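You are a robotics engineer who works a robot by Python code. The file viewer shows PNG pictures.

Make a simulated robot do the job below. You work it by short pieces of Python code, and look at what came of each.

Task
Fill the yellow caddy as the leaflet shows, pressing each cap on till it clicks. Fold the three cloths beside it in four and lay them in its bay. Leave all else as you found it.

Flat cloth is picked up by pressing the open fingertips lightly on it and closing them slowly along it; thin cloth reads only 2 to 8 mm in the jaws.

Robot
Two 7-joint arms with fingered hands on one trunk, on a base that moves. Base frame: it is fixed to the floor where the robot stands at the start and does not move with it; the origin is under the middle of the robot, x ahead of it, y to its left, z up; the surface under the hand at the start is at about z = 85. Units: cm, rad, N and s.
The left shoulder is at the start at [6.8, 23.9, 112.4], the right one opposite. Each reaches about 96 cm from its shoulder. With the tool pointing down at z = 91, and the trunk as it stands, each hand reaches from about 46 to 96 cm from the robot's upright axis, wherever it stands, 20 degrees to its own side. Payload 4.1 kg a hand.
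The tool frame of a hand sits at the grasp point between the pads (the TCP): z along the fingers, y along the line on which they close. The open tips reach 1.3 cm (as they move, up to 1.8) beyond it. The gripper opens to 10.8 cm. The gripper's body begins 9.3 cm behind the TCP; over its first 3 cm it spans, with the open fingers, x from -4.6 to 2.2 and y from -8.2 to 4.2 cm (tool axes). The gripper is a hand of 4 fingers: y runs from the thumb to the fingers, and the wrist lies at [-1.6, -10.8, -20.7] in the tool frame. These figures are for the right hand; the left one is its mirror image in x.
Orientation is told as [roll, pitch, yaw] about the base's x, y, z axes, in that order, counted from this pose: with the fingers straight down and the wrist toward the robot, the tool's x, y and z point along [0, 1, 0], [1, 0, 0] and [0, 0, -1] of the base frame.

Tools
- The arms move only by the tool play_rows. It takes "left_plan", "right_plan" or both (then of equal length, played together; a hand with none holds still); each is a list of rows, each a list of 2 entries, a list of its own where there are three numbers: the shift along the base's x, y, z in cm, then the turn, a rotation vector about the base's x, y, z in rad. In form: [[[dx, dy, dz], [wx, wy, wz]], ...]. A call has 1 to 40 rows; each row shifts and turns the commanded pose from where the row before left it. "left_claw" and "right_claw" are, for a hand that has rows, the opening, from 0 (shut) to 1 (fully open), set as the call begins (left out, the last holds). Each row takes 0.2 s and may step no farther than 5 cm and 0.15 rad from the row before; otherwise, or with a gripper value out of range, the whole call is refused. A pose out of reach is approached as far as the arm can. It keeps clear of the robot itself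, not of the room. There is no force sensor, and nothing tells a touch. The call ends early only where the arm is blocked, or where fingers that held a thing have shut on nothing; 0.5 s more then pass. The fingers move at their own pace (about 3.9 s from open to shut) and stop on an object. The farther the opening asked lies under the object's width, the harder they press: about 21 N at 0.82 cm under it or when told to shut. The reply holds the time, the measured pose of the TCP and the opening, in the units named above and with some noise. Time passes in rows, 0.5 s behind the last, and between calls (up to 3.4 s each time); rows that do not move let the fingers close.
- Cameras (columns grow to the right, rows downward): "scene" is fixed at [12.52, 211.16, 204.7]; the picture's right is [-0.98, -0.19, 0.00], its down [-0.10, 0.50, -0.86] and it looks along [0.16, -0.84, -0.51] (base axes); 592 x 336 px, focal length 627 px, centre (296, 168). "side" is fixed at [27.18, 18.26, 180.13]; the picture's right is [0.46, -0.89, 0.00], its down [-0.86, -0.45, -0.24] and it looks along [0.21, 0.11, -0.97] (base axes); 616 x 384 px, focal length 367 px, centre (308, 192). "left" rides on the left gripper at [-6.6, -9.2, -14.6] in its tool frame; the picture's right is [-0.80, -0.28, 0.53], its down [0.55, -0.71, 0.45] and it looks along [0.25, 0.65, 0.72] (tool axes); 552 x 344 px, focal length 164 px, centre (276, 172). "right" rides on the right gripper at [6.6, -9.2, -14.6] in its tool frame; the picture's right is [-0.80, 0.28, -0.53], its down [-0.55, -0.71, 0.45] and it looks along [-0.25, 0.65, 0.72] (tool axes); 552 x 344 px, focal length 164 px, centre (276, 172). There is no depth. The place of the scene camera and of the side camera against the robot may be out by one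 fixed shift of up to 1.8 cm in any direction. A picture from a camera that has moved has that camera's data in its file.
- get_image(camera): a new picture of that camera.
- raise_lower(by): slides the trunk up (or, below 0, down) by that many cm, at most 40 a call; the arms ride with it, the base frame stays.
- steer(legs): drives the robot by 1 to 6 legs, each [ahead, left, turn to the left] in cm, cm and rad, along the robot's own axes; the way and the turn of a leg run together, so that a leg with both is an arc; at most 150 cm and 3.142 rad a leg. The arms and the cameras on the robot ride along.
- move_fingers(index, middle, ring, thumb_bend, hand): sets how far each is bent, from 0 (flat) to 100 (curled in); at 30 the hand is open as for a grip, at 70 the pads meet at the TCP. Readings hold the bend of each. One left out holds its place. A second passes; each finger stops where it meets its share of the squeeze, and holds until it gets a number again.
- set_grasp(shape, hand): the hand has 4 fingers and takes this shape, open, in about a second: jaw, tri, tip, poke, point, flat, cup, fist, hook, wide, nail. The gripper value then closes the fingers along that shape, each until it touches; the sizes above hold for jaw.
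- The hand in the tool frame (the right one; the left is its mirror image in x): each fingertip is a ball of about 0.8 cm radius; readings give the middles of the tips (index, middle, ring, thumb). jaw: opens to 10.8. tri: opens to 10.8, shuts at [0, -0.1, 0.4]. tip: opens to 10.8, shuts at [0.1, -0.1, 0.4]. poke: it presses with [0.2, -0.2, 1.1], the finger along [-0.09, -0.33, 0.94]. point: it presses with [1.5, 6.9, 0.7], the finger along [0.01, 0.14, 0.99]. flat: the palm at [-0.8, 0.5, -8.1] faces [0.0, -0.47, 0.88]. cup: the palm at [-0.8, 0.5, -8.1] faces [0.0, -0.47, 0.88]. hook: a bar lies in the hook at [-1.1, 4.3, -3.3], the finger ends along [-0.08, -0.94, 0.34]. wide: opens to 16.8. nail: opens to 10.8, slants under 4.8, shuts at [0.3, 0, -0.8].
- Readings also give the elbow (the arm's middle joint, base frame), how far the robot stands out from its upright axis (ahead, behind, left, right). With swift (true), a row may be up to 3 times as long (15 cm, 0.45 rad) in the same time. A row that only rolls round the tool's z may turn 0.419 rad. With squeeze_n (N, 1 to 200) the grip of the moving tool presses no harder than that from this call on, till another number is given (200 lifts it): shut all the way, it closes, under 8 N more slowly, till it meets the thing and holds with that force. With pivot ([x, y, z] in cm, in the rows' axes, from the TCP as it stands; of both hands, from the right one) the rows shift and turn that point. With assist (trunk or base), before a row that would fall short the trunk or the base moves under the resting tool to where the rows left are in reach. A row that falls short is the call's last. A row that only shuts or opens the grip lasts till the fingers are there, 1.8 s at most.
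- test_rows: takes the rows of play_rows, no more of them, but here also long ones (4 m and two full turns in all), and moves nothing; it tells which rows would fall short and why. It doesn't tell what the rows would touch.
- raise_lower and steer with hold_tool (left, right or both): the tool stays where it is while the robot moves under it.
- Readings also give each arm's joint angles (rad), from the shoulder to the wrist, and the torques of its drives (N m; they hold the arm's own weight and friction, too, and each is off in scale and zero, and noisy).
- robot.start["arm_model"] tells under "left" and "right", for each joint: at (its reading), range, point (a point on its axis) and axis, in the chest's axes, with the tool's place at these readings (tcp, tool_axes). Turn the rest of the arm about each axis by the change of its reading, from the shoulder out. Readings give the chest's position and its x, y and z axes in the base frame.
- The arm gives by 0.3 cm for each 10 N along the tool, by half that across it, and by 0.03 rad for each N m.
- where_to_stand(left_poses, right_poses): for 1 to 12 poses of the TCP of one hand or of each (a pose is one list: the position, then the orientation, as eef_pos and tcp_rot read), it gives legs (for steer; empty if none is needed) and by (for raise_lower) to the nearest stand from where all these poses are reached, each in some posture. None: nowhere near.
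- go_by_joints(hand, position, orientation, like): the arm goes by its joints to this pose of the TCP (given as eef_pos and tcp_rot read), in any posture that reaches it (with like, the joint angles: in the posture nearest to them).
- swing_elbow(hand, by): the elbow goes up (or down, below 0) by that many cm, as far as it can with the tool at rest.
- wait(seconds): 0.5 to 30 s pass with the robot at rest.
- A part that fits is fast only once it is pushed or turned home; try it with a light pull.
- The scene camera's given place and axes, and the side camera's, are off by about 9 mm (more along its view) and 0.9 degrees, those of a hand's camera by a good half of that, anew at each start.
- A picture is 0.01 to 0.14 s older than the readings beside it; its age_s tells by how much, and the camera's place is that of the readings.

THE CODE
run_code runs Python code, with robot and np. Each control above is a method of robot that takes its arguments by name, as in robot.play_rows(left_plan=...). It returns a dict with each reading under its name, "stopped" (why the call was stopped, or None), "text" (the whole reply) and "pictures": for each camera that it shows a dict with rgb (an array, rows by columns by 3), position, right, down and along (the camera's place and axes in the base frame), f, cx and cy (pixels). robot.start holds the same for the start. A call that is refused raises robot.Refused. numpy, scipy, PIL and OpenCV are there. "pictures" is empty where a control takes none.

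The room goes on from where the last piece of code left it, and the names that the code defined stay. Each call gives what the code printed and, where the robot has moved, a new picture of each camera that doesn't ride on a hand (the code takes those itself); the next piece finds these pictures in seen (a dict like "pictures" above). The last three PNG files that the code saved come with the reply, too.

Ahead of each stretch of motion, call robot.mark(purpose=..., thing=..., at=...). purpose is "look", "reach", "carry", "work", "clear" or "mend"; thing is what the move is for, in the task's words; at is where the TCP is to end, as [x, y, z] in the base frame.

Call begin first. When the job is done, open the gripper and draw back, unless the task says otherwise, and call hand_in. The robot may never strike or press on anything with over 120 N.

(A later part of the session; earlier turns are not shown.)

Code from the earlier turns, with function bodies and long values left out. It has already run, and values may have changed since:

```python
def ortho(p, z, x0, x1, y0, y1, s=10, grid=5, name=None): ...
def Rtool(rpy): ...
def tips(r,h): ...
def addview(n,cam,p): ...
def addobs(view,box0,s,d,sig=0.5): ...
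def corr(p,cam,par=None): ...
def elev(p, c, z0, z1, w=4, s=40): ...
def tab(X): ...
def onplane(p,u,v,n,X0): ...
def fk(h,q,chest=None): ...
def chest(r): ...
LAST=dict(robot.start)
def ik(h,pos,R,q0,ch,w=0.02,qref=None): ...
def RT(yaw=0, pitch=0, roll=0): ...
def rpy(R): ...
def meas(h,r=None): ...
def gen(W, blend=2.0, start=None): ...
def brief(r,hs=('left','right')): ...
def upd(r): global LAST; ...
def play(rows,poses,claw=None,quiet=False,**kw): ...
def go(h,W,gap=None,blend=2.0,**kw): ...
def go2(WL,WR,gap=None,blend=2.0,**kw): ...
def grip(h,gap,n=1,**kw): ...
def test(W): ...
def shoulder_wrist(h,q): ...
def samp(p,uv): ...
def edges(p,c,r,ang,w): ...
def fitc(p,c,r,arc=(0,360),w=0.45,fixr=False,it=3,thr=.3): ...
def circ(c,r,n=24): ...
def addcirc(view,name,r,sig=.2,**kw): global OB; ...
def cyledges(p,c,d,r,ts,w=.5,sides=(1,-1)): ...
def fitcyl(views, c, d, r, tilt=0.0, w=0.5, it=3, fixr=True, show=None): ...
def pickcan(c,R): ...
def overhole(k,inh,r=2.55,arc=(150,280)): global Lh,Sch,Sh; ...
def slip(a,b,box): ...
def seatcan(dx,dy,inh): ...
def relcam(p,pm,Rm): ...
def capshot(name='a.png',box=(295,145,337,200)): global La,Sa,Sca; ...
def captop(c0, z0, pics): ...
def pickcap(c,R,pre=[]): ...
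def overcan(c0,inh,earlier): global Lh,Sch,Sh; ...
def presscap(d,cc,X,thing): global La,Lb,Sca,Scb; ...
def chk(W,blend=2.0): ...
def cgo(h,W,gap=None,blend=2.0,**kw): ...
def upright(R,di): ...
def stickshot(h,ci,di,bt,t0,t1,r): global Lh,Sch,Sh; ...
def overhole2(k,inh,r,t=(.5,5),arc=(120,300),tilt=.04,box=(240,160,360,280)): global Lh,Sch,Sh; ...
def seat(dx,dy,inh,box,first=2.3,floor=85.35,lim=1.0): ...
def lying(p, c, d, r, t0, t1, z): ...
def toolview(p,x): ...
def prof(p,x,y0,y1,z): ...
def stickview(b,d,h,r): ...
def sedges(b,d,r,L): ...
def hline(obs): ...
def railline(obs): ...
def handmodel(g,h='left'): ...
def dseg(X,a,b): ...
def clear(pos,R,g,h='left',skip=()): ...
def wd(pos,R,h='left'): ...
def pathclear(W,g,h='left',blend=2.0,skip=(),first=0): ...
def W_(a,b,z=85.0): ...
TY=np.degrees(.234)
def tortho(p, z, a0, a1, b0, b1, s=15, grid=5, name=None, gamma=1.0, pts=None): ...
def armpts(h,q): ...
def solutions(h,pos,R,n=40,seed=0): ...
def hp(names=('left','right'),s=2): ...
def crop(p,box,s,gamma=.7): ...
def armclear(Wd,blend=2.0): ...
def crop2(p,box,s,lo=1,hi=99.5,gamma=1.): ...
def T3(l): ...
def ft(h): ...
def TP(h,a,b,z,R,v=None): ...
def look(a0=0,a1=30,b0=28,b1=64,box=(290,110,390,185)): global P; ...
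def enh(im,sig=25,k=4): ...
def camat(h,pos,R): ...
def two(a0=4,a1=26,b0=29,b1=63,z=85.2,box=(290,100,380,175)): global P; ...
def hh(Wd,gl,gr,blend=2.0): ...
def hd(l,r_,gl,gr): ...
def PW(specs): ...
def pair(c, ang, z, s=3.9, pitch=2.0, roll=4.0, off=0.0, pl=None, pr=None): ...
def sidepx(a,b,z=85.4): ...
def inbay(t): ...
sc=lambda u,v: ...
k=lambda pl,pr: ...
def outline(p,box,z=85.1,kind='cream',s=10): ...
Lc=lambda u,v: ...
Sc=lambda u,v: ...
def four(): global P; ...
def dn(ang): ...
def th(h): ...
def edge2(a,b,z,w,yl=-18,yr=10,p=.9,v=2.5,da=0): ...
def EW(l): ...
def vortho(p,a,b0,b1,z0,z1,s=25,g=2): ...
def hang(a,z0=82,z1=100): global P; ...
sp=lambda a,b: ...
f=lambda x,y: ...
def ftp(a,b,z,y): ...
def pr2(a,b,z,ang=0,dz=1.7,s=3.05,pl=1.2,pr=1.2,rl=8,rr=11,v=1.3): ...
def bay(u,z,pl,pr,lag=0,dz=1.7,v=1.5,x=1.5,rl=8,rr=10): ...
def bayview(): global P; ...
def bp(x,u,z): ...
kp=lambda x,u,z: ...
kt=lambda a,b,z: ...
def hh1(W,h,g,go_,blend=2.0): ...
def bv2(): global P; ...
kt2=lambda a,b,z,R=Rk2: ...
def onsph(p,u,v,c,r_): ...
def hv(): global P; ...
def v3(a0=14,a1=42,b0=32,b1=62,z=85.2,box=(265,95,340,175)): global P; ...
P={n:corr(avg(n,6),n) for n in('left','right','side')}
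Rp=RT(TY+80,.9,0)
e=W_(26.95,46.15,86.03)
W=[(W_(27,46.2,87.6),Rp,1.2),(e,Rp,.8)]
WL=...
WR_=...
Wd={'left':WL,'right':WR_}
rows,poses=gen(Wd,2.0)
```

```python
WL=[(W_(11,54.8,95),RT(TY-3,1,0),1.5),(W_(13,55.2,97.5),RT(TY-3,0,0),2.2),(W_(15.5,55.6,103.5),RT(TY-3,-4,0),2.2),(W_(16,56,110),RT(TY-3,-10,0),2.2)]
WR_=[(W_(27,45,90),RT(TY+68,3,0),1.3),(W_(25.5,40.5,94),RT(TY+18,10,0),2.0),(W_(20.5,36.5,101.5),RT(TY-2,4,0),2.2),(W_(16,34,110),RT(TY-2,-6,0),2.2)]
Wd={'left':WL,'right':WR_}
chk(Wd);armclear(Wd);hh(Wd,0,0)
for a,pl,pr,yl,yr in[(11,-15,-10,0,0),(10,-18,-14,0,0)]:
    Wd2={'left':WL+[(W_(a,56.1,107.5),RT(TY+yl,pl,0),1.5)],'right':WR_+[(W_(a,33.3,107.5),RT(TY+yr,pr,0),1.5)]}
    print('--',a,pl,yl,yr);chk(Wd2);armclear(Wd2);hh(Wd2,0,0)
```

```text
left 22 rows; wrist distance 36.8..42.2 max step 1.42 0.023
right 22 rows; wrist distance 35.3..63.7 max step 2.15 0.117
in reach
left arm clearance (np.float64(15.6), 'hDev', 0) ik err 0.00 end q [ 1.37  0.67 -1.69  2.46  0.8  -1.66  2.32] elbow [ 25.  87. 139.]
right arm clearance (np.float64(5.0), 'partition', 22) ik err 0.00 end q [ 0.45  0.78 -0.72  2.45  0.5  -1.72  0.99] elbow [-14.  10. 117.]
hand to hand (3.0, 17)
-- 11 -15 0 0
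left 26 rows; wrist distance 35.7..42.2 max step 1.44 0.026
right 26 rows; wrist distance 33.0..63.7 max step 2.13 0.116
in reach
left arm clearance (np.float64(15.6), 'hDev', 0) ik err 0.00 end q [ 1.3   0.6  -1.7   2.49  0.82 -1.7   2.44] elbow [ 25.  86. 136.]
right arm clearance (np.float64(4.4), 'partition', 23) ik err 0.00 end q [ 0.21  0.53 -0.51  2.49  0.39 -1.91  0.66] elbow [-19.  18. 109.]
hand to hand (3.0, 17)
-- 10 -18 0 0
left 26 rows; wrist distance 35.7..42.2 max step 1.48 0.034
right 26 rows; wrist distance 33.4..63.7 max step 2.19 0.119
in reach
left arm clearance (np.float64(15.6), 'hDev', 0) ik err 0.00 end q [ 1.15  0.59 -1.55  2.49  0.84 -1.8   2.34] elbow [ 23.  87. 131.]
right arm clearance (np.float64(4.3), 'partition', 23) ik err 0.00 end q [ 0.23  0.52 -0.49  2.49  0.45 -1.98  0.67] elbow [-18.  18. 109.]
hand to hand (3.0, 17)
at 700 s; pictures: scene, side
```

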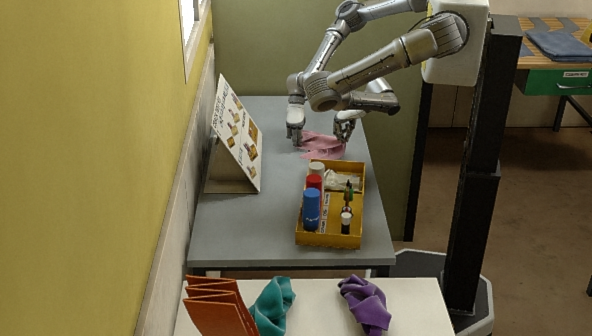

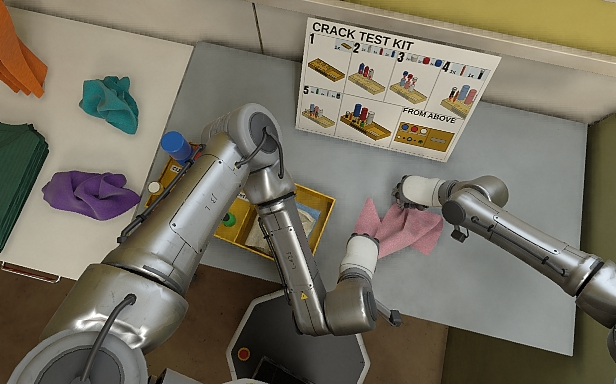

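```python
robot.mark(purpose='work',thing='pink cloth',at=WR_[-1][0].tolist())
r=go2(WL[:3],WR_[:3])
eb=tab(np.array(LAST['right_elbow']));print('elbow',eb.round(1))
Wd={'left':WL[3:],'right':WR_[3:]};armclear(Wd)
if eb[1]>12 and eb[2]<120 and chk(Wd):
    r=go2(WL[3:],WR_[3:]);print('elbow',tab(np.array(LAST['right_elbow'])).round(1))
hang(16,84,112)
```

```text
18 rows
left pos [ 40.84  12.8  103.55] err [-0.01  0.27  0.05] rot err [-0.    0.01 -0.04] gap 0.0 bend [70.0, 71.0, 100.0, 70.0] elbow [42.4, 43.79, 133.4]
right pos [ 50.18  -4.96 101.54] err [ 0.04 -0.07  0.04] rot err [ 0.   -0.01  0.17] gap 0.0 bend [70.0, 71.0, 100.0, 70.0] elbow [20.4, -36.9, 114.5]
elbow [-15.8  12.3 114.5]
left arm clearance (np.float64(24.5), 'hDev', 0) ik err 0.00 end q [ 1.36  0.67 -1.69  2.46  0.8  -1.66  2.32] elbow [ 25.  87. 139.]
right arm clearance (np.float64(3.2), 'partition', 7) ik err 0.00 end q [ 0.5   0.85 -0.79  2.46  0.53 -1.66  1.06] elbow [-13.   8. 119.]
left 7 rows; wrist distance 36.8..38.1 max step 1.31 0.021
right 7 rows; wrist distance 35.3..40.2 max step 1.99 0.035
in reach
7 rows
left pos [ 41.24  13.24 110.03] err [0.   0.21 0.03] rot err [-0.02  0.08 -0.04] gap 0.0 bend [70.0, 71.0, 100.0, 70.0] elbow [42.8, 46.0, 138.8]
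right pos [ 46.36  -8.47 110.03] err [ 0.02 -0.1   0.03] rot err [-0.26 -0.15  0.2 ] gap 0.0 bend [70.0, 71.0, 100.0, 70.0] elbow [23.5, -40.0, 119.5]
elbow [-13.6   8.5 119.5]
at 710 s; pictures: scene, side, o.png, z.png, s.png
```

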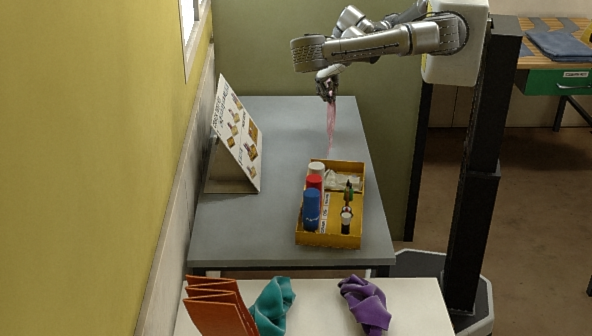

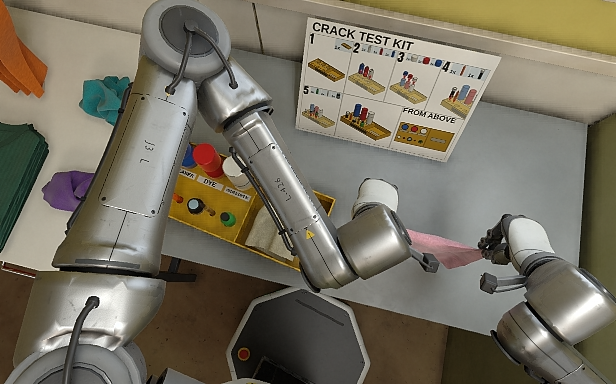

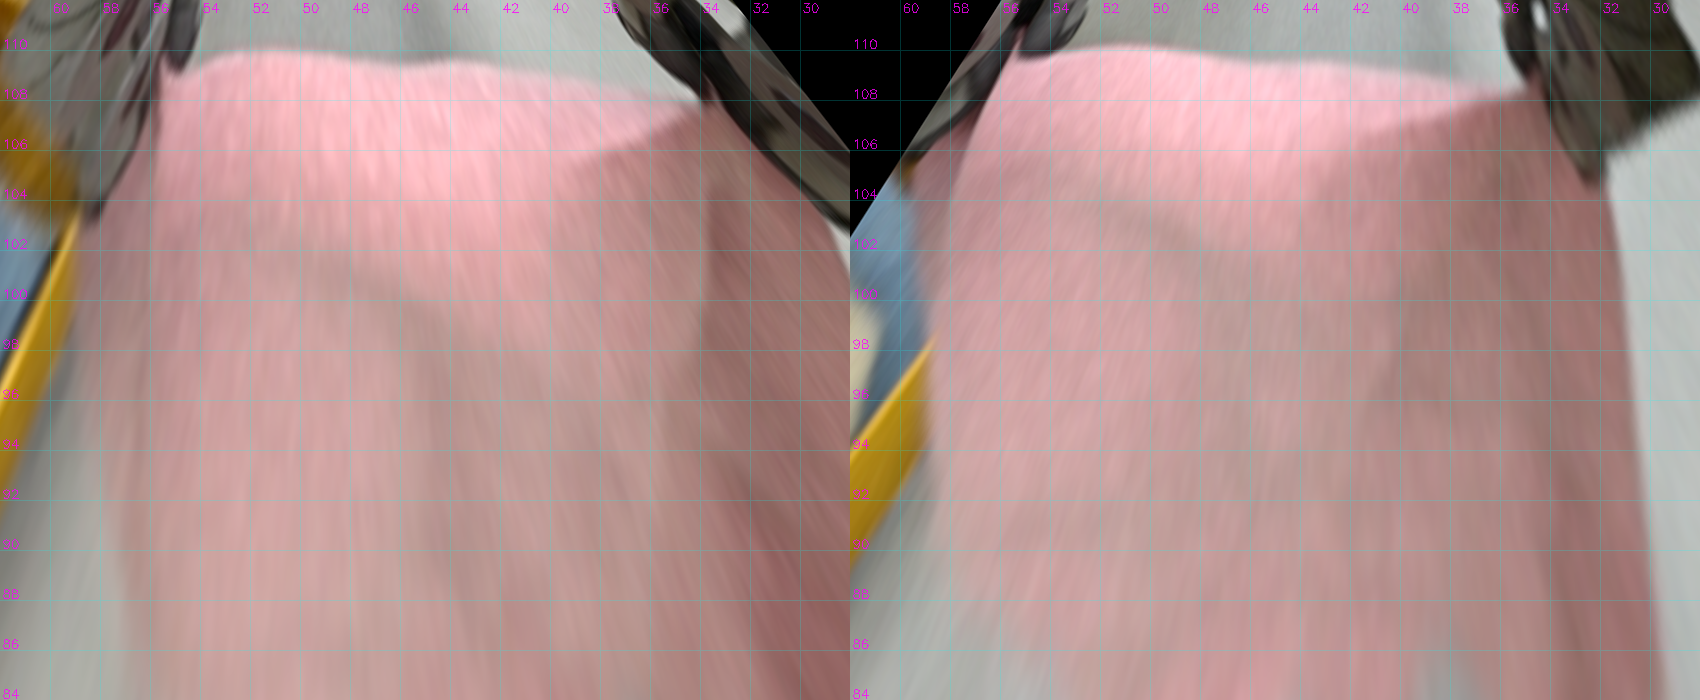

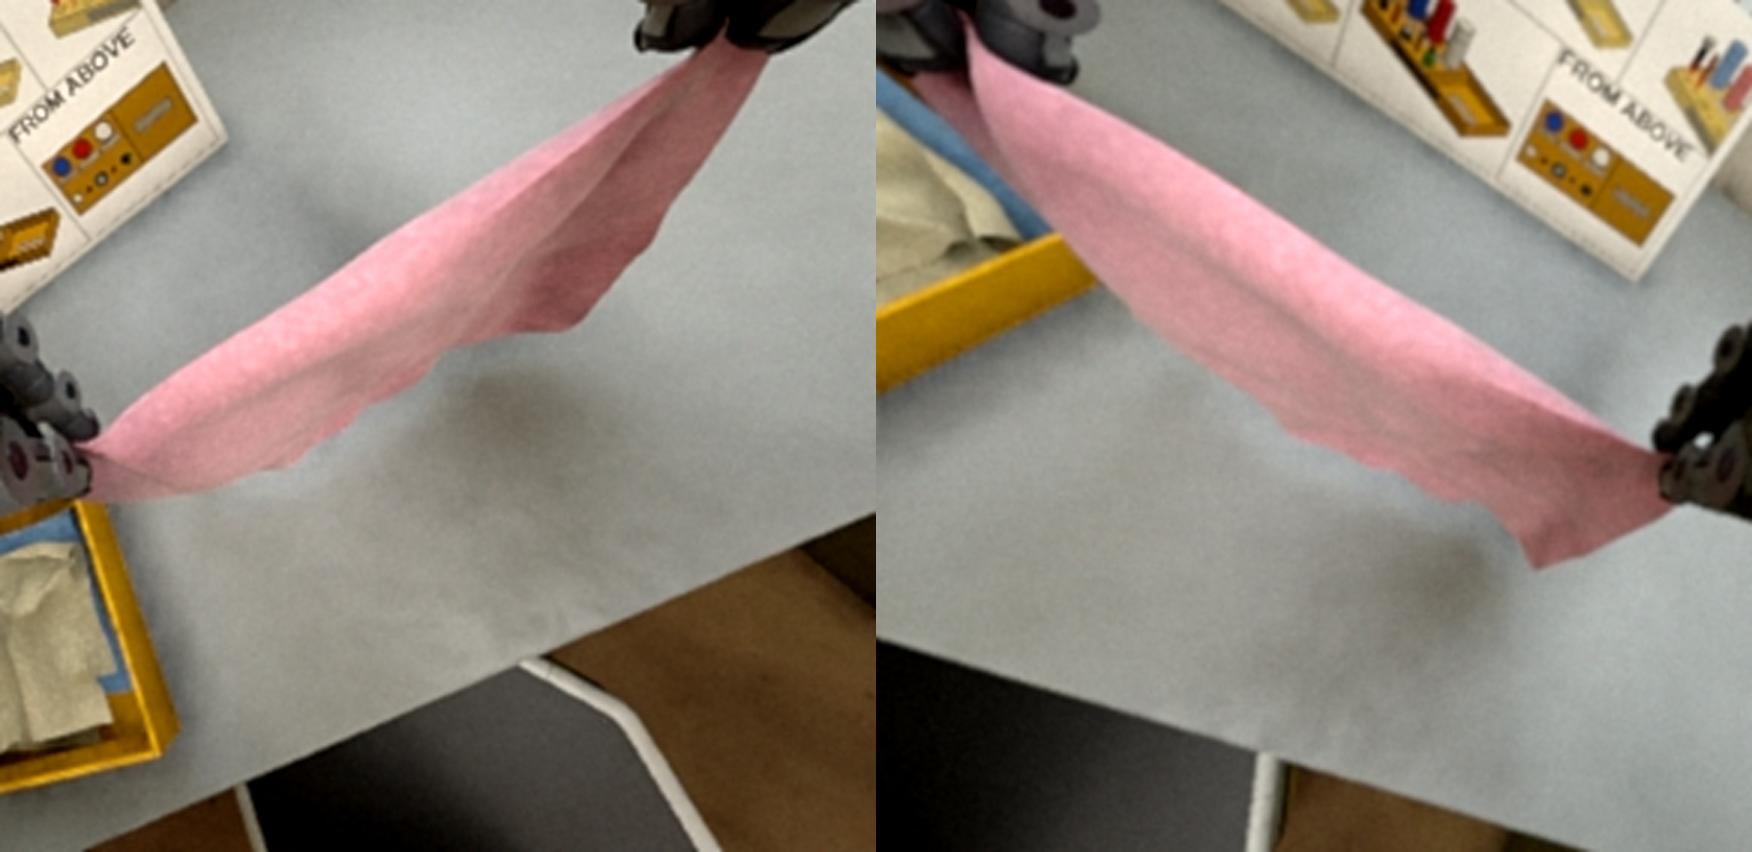

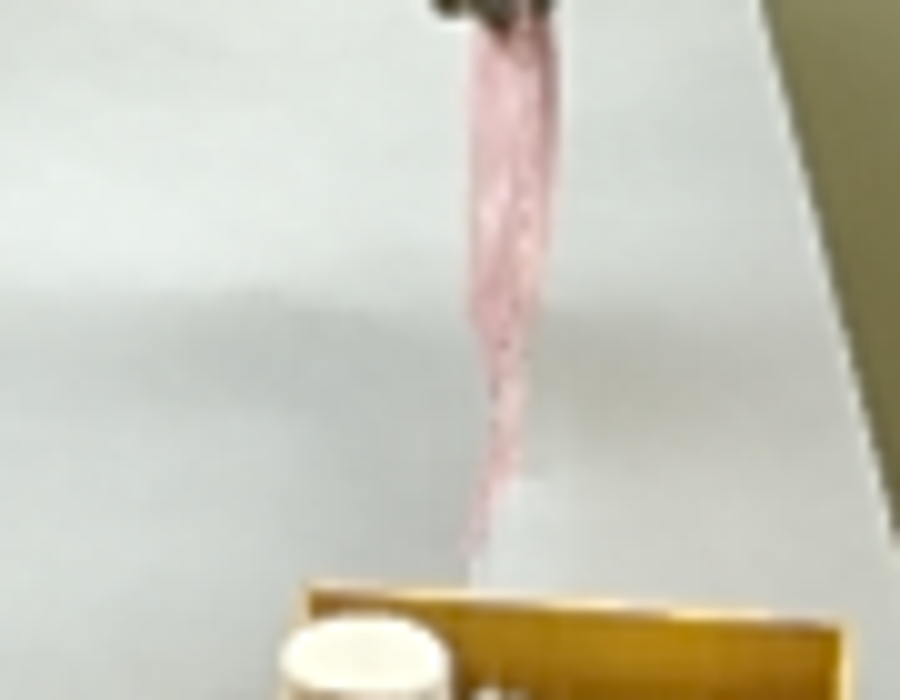

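```python
print('R bottom',T3([(P['right'],(1538-876)/3,50+570/3),(P['left'],260+575/3,60+330/3)]))
print('L bottom',T3([(P['right'],(1135-876)/3,50+320/3),(P['scene'],280+470/10,100+555/10)]))
def e3(a,z,w,pl,pr,v=1.8,b=44.7,yl=-5,yr=2): return (W_(a,b+w/2,z),RT(TY+yl,pl,0),v),(W_(a,b-w/2,z),RT(TY+yr,pr,0),v)
WL,WR_=EW([e3(13,109.3,22.4,-15,-10,1.5,yl=0,yr=-2),e3(10.3,107.9,22.7,-18,-14,1.2,yl=0,yr=-2),e3(12.3,105.6,22.7,-12,-9,1.2,yl=-2,yr=-1),e3(20,99,22.7,-5,-3,2),e3(30.5,91.5,22.7,0,0,2),e3(32.6,89.5,22.7,0,0,1.2)])
Wd={'left':WL,'right':WR_}
chk(Wd,blend=1);armclear(Wd,blend=1);hh(Wd,0,0,blend=1);pathclear(WL,0,'left');pathclear(WR_,0,'right')
```

```text
R bottom (array([12.89, 33.28, 89.84]), array([[-1. ,  1.2],
       [-1. , -1.4]]))
L bottom (array([16.71, 59.66, 88.63]), array([[ 2.5, -1.5],
       [ 1. ,  0.2]]))
left 23 rows; wrist distance 35.8..55.1 max step 1.92 0.047
right 23 rows; wrist distance 33.4..57.9 max step 1.92 0.034
in reach
left arm clearance (np.float64(14.2), 'rimlevel', 23) ik err 0.00 end q [ 1.04  0.58 -1.81  1.71  0.3  -1.21  2.05] elbow [ 21.  89. 126.]
right arm clearance (np.float64(2.7), 'partition', 2) ik err 0.02 end q [ 0.39  0.37 -0.65  1.56  0.23 -1.06  0.52] elbow [-11.  23. 109.]
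hand to hand (4.3, 0)
least clearance ((np.float64(6.57), 'leaflet'), 24)
least clearance ((np.float64(7.14), 'leaflet'), 24)
at 710 s; pictures: scene, side
```

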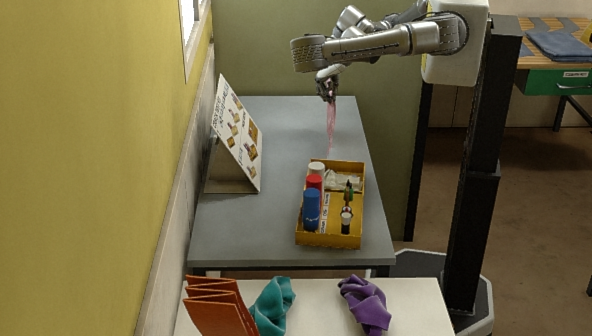

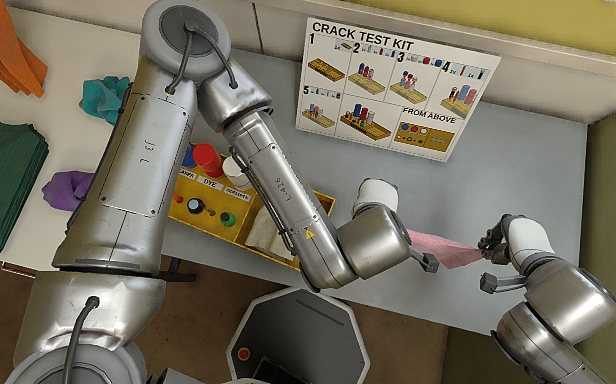

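```python
WL,WR_=EW([e3(13,109.3,22.4,-15,-10,1.5,yl=0,yr=-2),e3(10.3,107.9,22.7,-18,-14,1.2,yl=0,yr=-2),e3(13.2,105.6,22.7,-12,-9,1.2,yl=-2,yr=-1),e3(21.5,99,22.7,-5,-3,2),e3(30.5,91.7,22.7,0,0,2),e3(32.8,89.5,22.7,0,0,1.2)])
Wd={'left':WL,'right':WR_}
assert chk(Wd,blend=.8);armclear(Wd,blend=.8)
robot.mark(purpose='work',thing='pink cloth',at=WR_[-1][0].tolist())
r=go2(WL,WR_,blend=.8)
v3(6,42,28,64,85.2,(265,110,350,175))
```

```text
left 23 rows; wrist distance 35.8..55.3 max step 1.93 0.047
right 23 rows; wrist distance 33.4..58.1 max step 1.93 0.032
in reach
left arm clearance (np.float64(14.2), 'rimlevel', 23) ik err 0.00 end q [ 1.03  0.58 -1.79  1.7   0.3  -1.21  2.03] elbow [ 21.  89. 126.]
right arm clearance (np.float64(3.0), 'partition', 1) ik err 0.04 end q [ 0.4   0.37 -0.65  1.56  0.23 -1.06  0.52] elbow [-11.  23. 109.]
23 rows
left pos [57.46 17.25 89.6 ] err [-0.11  0.27  0.1 ] rot err [-0.03  0.23 -0.1 ] gap 0.0 bend [70.0, 71.0, 100.0, 70.0] elbow [40.4, 45.4, 128.9]
right pos [62.82 -5.17 89.52] err [-0.01 -0.07  0.02] rot err [-0.22 -0.06  0.18] gap 0.0 bend [70.0, 71.0, 100.0, 70.0] elbow [23.7, -27.7, 110.6]
at 716 s; pictures: scene, side, o.png, z.png
```

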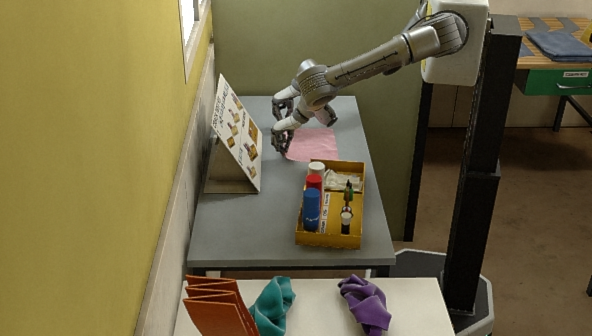

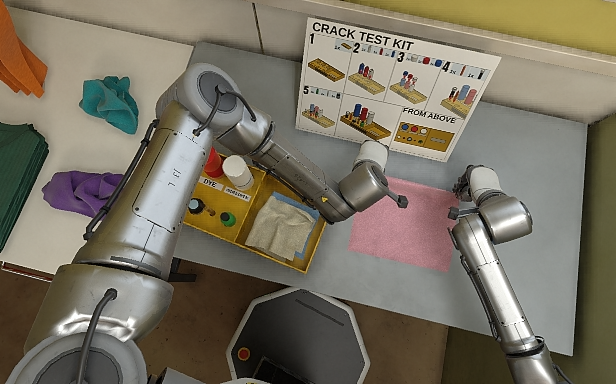

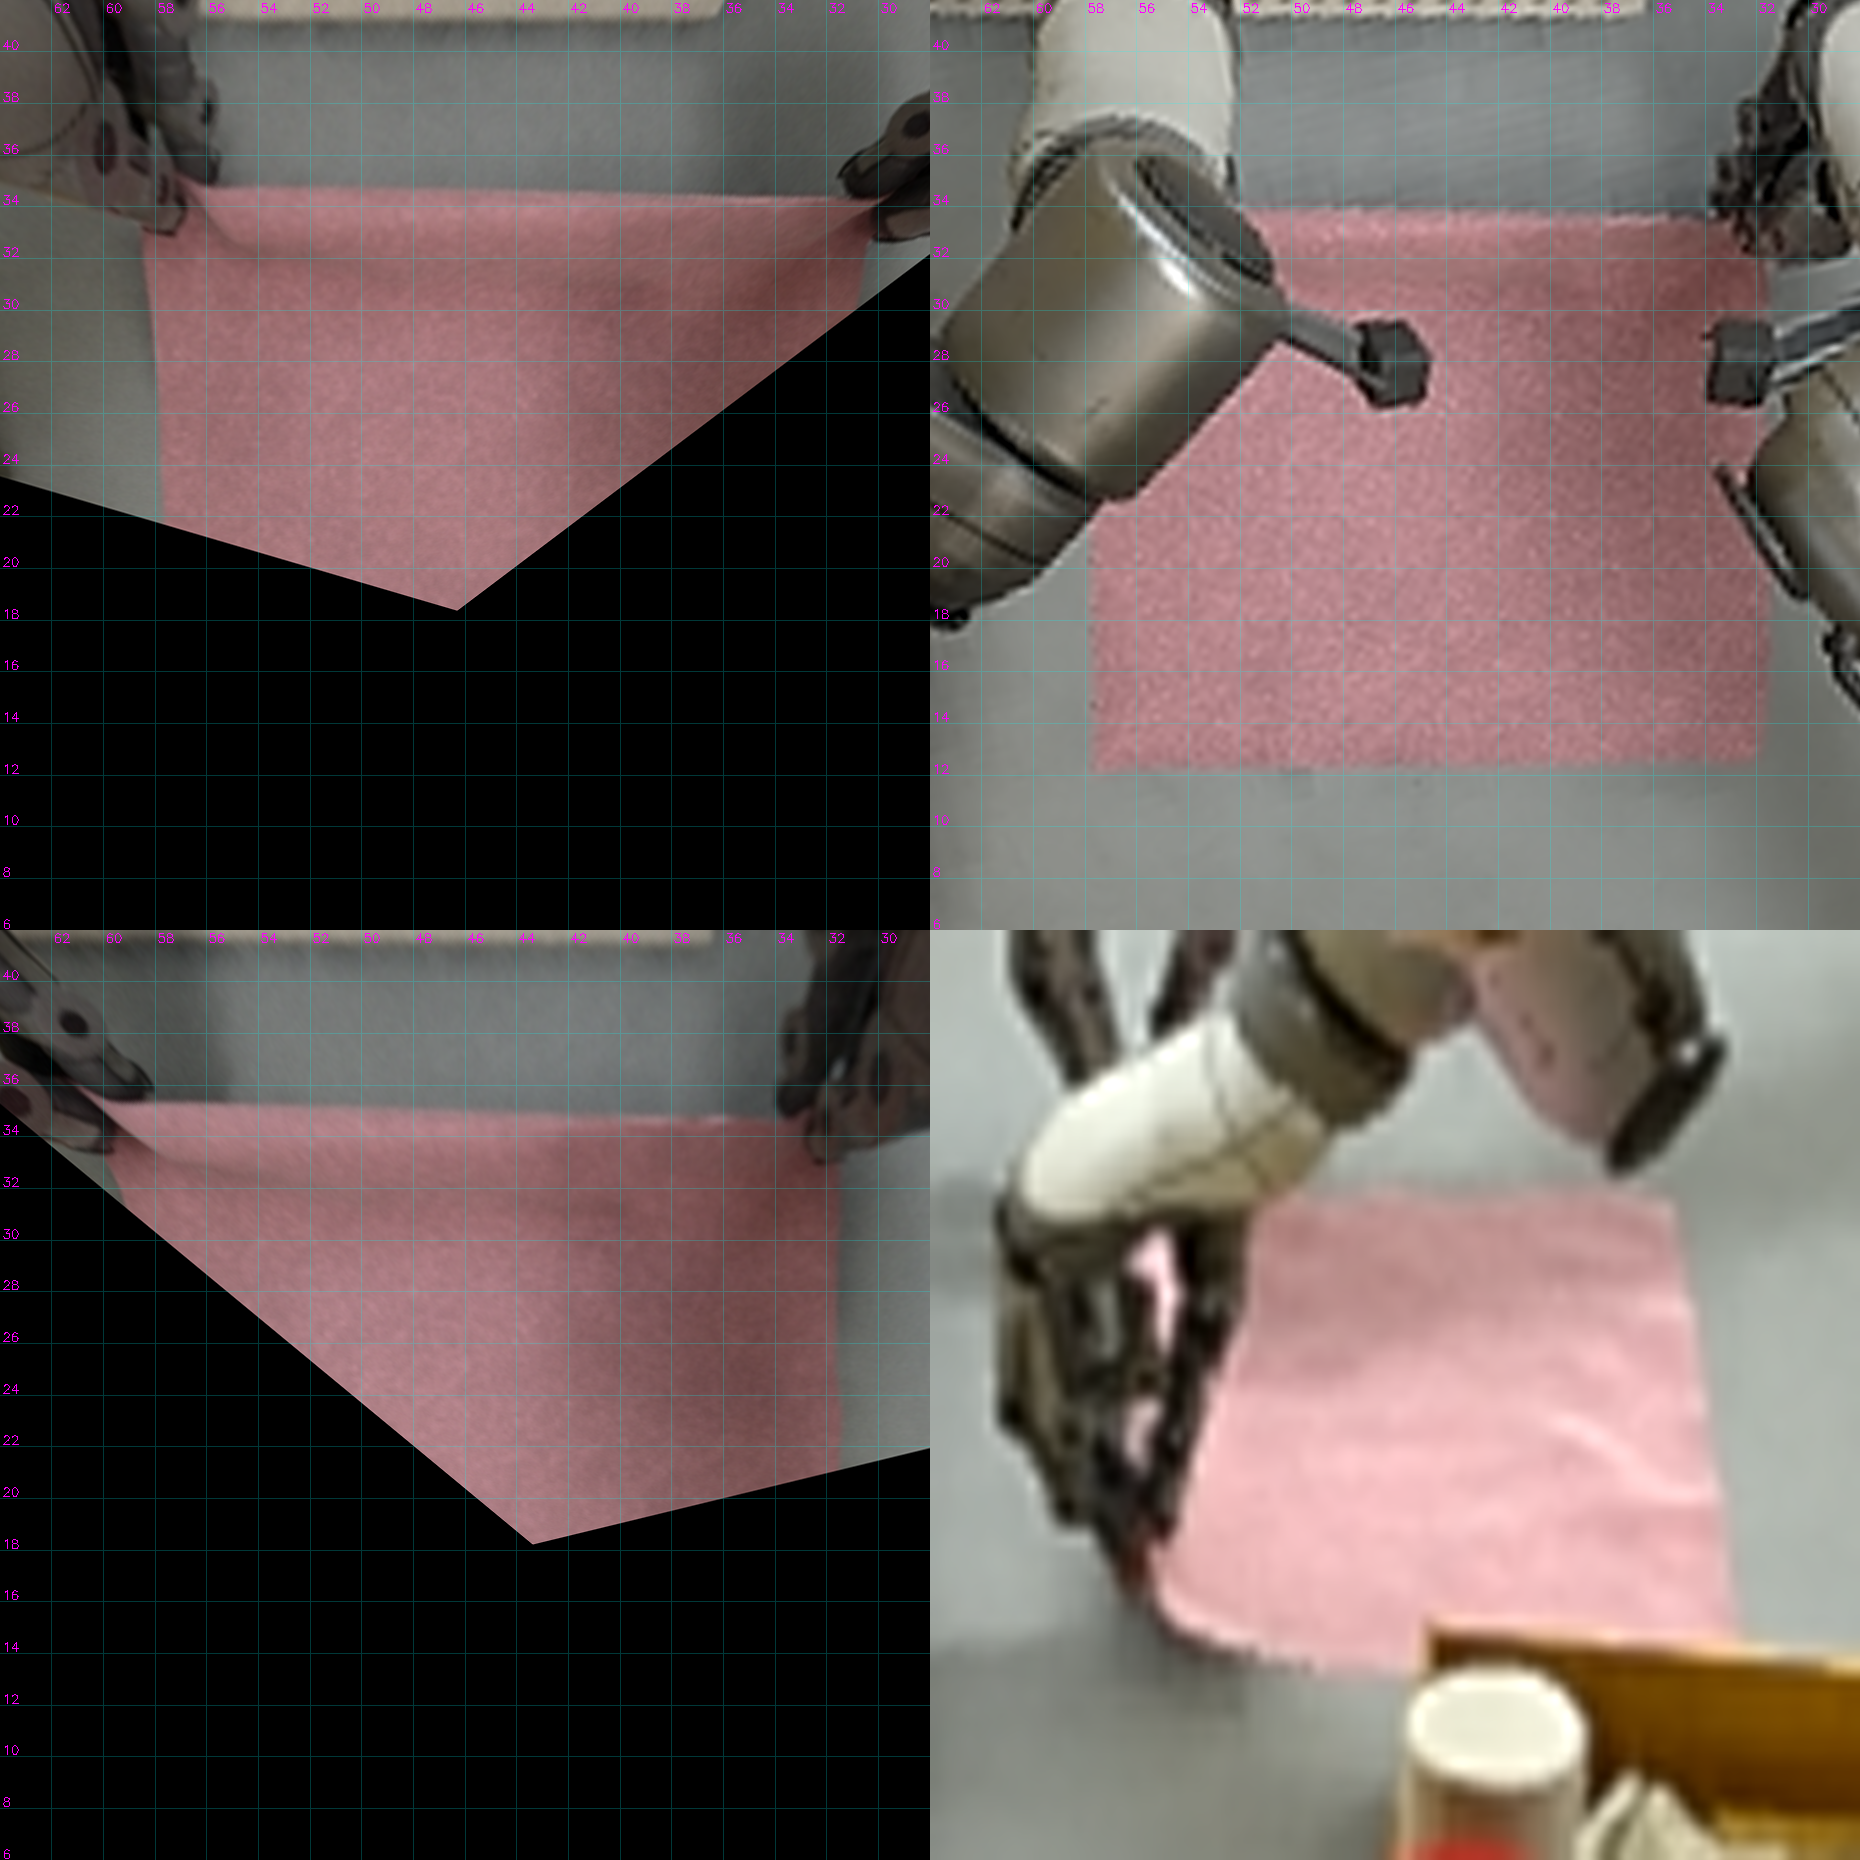

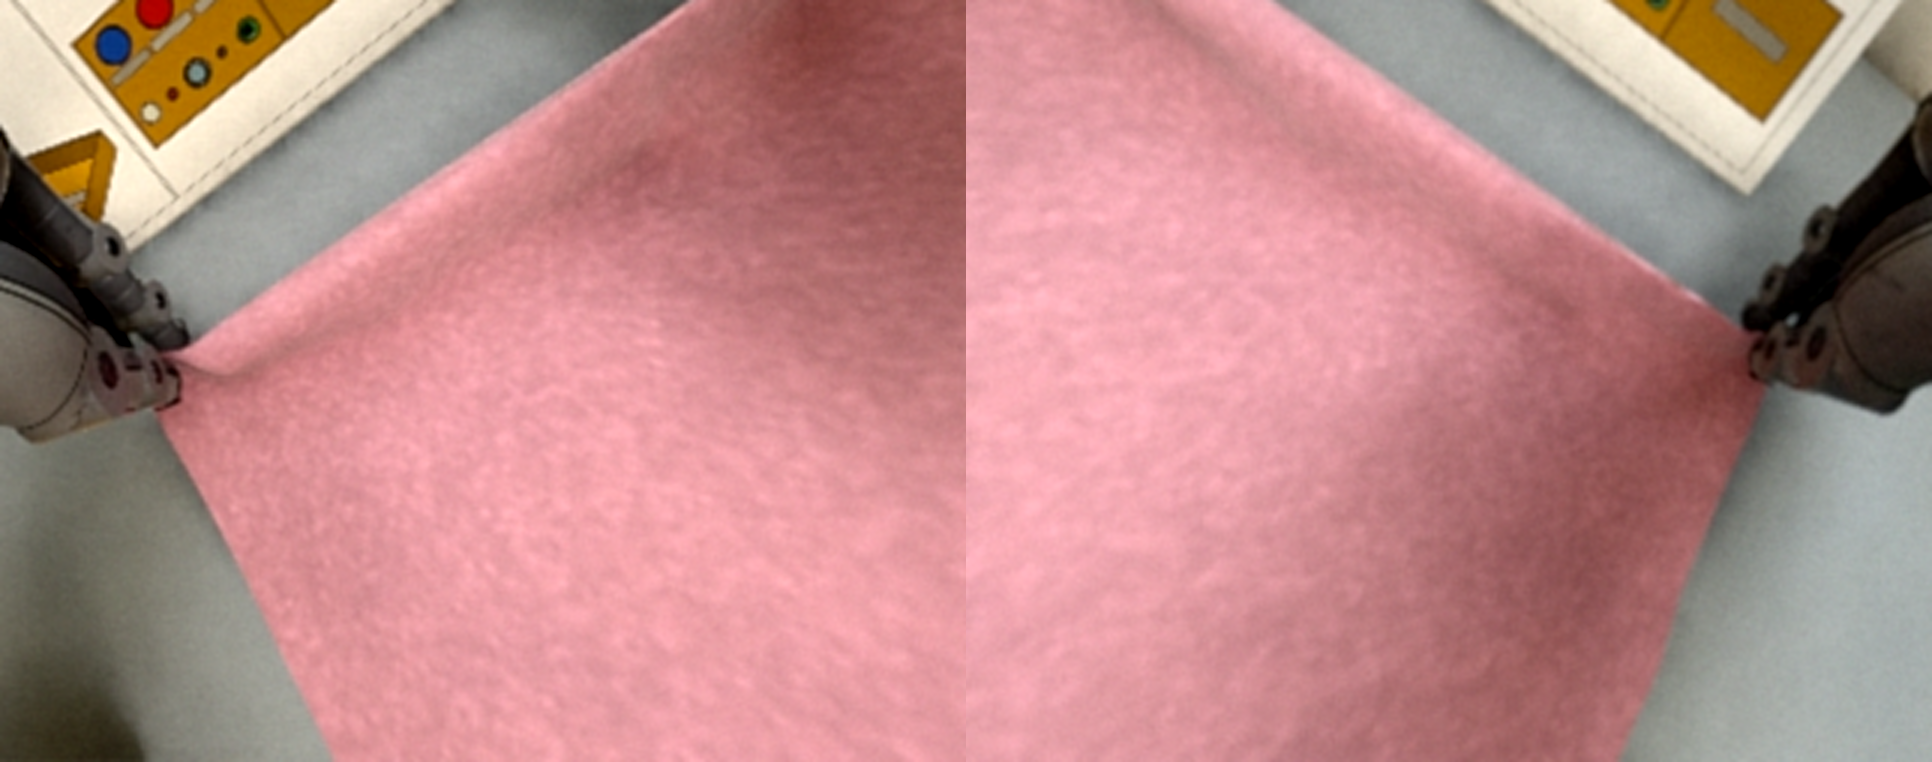

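```python
WL,WR_=EW([e3(34.3,88.5,22.7,-3,-3,.9),e3(33.2,87.3,22.7,-8,-8,.7),e3(32.8,86.35,22.7,-12,-12,.6)])
Wd={'left':WL,'right':WR_}
assert chk(Wd,blend=.4);pathclear(WL,2.5,'left');pathclear(WR_,2.5,'right')
r=go2(WL,WR_,blend=.4)
print(tab(tips(LAST,'left')).round(2),tab(tips(LAST,'right')).round(2))
v3(18,42,28,64,85.2,(260,110,330,175))
```

```text
left 7 rows; wrist distance 55.4..59.4 max step 0.82 0.037
right 7 rows; wrist distance 58.1..62.6 max step 0.82 0.037
in reach
least clearance ((np.float64(3.25), 'leaflet'), 9)
least clearance ((np.float64(3.83), 'leaflet'), 9)
7 rows
left pos [57.51 17.26 86.46] err [-0.06  0.28  0.11] rot err [ 0.   -0.02 -0.1 ] gap 0.0 bend [70.0, 71.0, 100.0, 70.0] elbow [40.9, 44.0, 129.0]
right pos [62.9  -5.14 86.48] err [ 0.07 -0.04  0.13] rot err [ 0.21 -0.14  0.26] gap 0.0 bend [70.0, 71.0, 100.0, 70.0] elbow [27.4, -25.4, 112.0]
[[32.99 55.25 85.93]
 [33.06 57.29 85.88]
 [34.   58.92 93.52]
 [31.77 56.32 86.19]] [[32.96 34.32 86.  ]
 [32.9  32.4  85.96]
 [33.93 30.53 93.51]
 [31.8  33.28 86.29]]
at 717 s; pictures: scene, side, o.png, z.png
```

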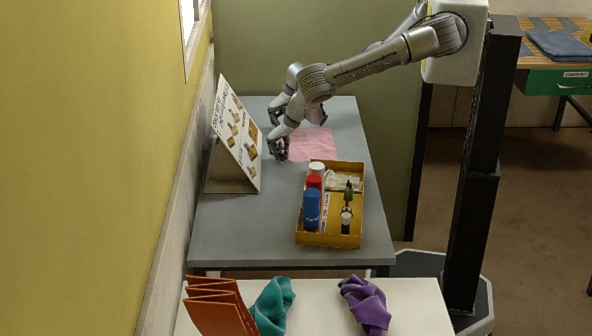

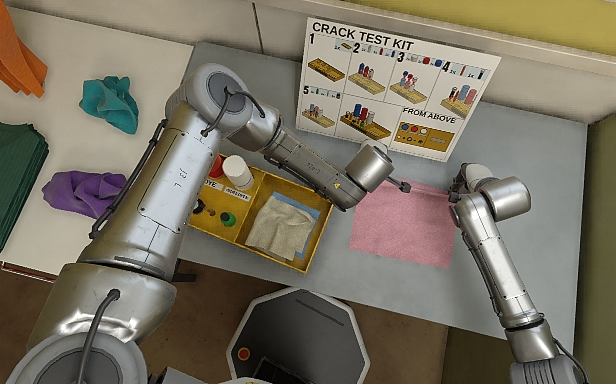

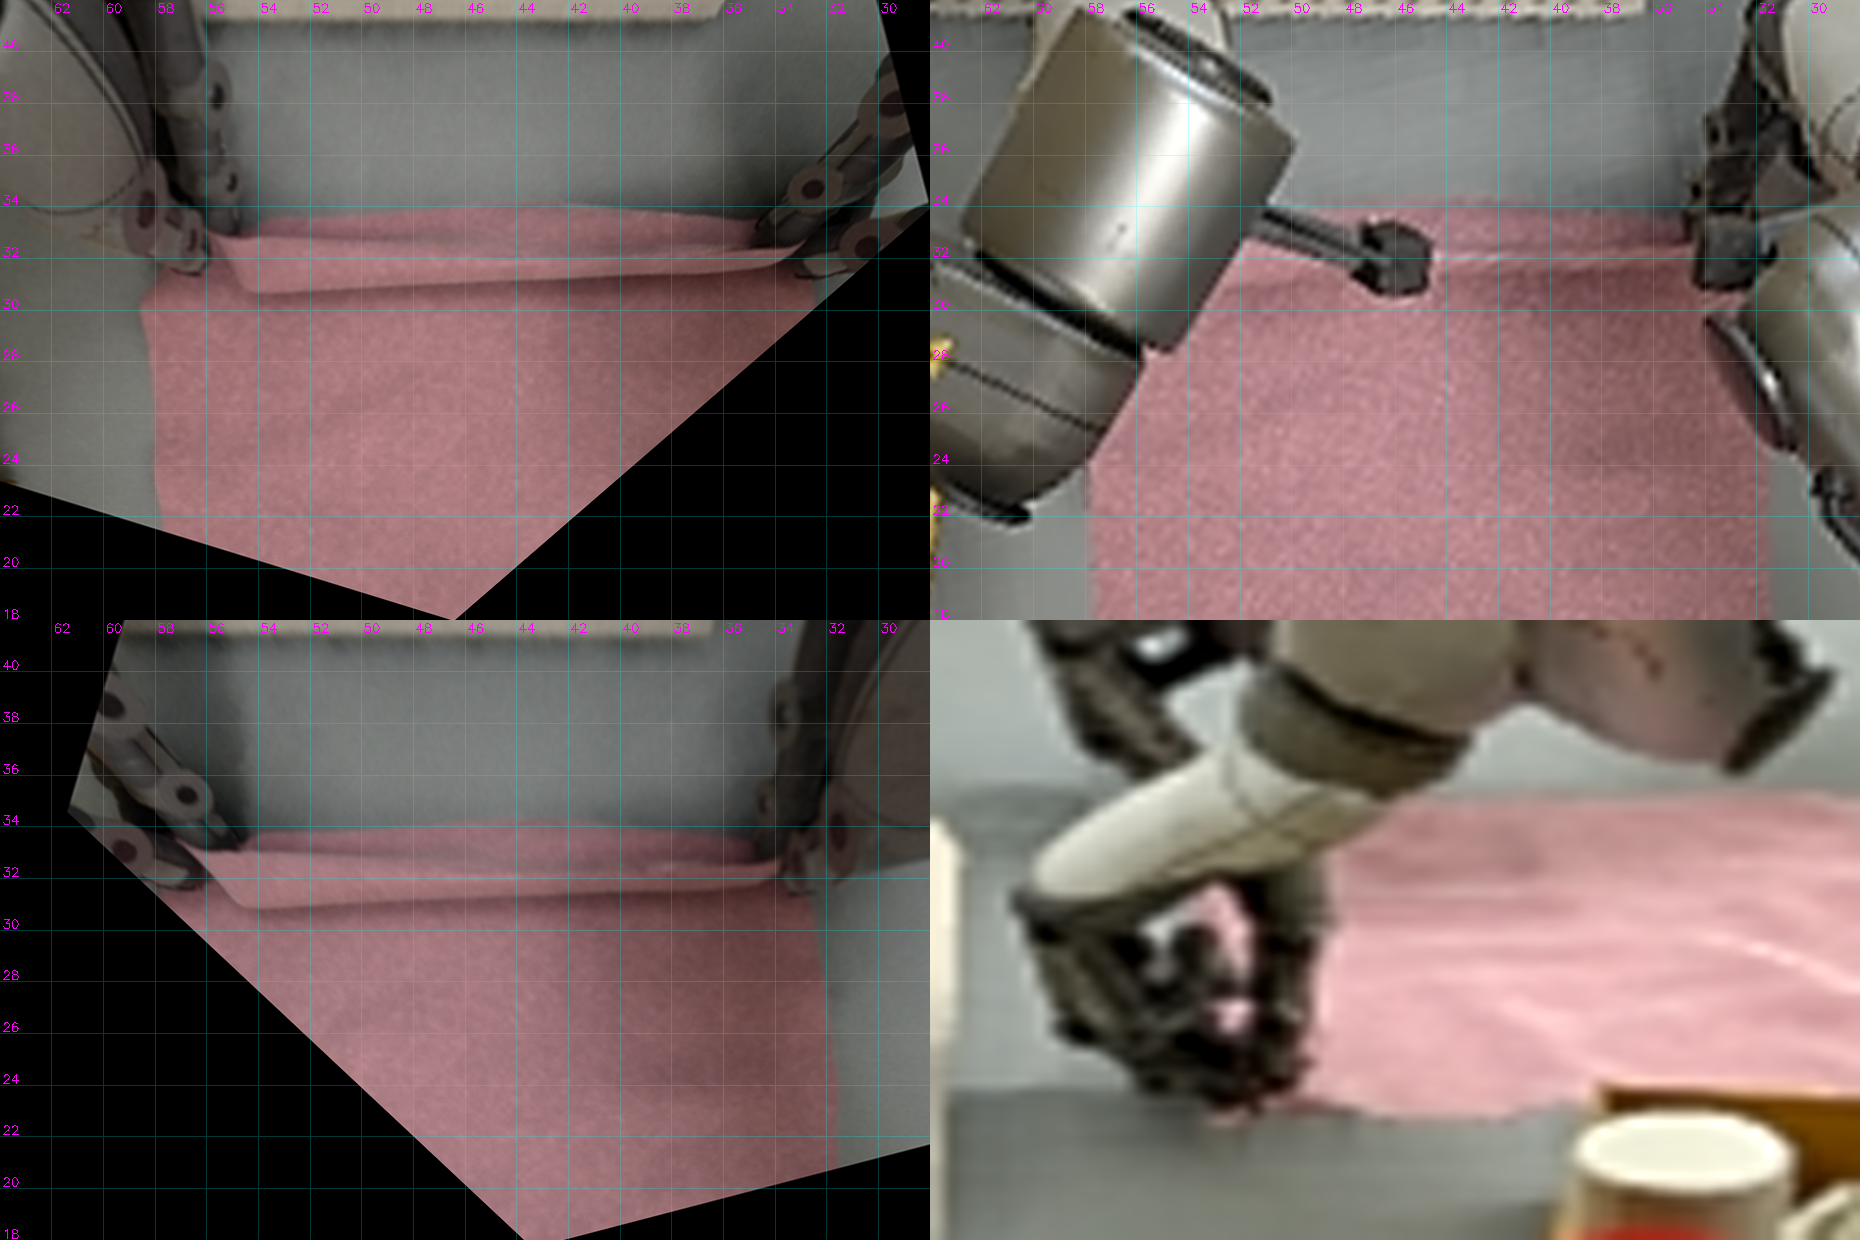

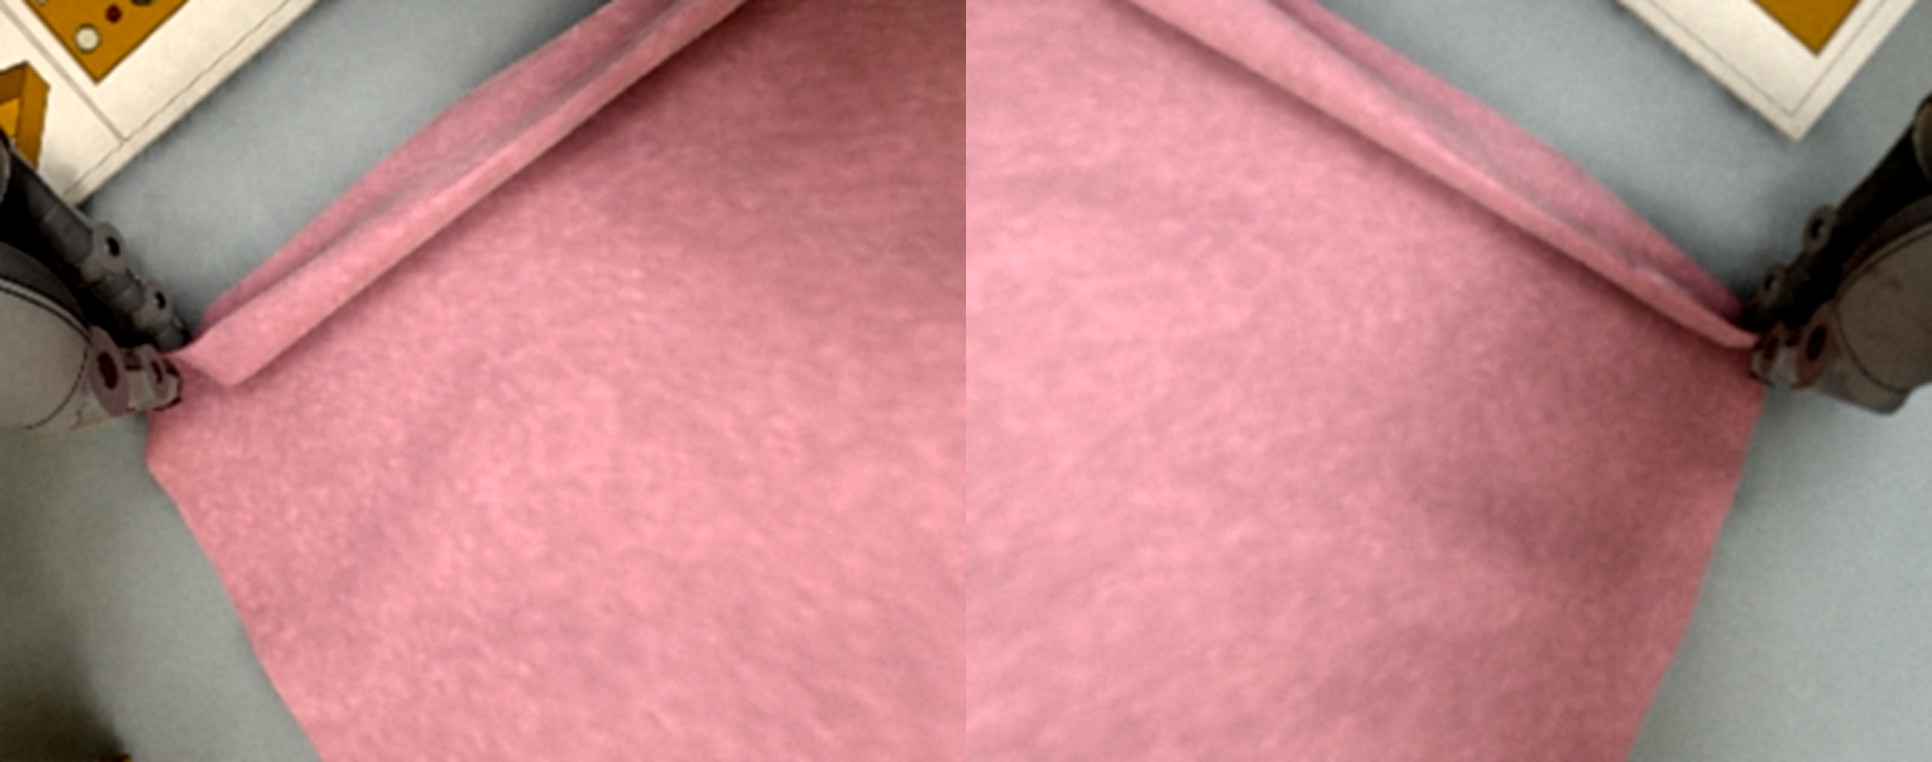

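```python
WL,WR_=EW([e3(32.7,86.12,22.7,-12,-12,.4)])
r=go2(WL,WR_,blend=.1)
WL,WR_=EW([e3(33.3,86.27,22.8,-9,-9,.13),e3(34.4,86.38,22.9,-7,-7,.2)])
Wd={'left':WL,'right':WR_}
assert chk(Wd,blend=.1);assert pathclear(WL,5.2,'left')>.8 and pathclear(WR_,5.2,'right')>.8
r=go2(WL,WR_,gap=5.2,blend=.1,squeeze_n=10)
print(tab(tips(LAST,'left')).round(2),tab(tips(LAST,'right')).round(2))
v3(10,42,28,64,85.2,(260,110,350,175))
```

```text
1 rows
left pos [57.48 17.21 86.39] err [0.01 0.26 0.27] rot err [ 0.01 -0.08  0.02] gap 0.0 bend [70.0, 71.0, 100.0, 70.0] elbow [40.9, 44.0, 128.9]
right pos [62.83 -5.11 86.42] err [0.09 0.02 0.3 ] rot err [ 0.33 -0.35  0.25] gap 0.0 bend [70.0, 71.0, 100.0, 70.0] elbow [27.3, -25.4, 112.0]
left 11 rows; wrist distance 59.2..59.5 max step 0.19 0.010
right 11 rows; wrist distance 62.3..62.7 max step 0.19 0.010
in reach
least clearance ((np.float64(1.49), 'leaflet'), 13)
least clearance ((np.float64(2.42), 'leaflet'), 13)
11 rows
left pos [59.04 17.73 86.66] err [-0.06  0.28  0.28] rot err [-0.05 -0.42 -0.31] gap 5.11 bend [51.0, 52.0, 95.0, 50.0] elbow [40.5, 44.4, 128.2]
right pos [64.44 -4.82 86.73] err [0.03 0.01 0.35] rot err [ 0.22 -0.37 -0.12] gap 5.18 bend [51.0, 51.0, 95.0, 50.0] elbow [27.0, -25.2, 111.6]
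[[37.51 55.14 85.91]
 [37.58 57.19 85.73]
 [34.52 59.17 92.67]
 [30.99 57.03 86.74]] [[37.67 34.33 85.97]
 [37.66 32.46 85.88]
 [34.41 30.56 92.78]
 [30.99 32.86 86.79]]
at 721 s; pictures: scene, side, o.png, z.png
```

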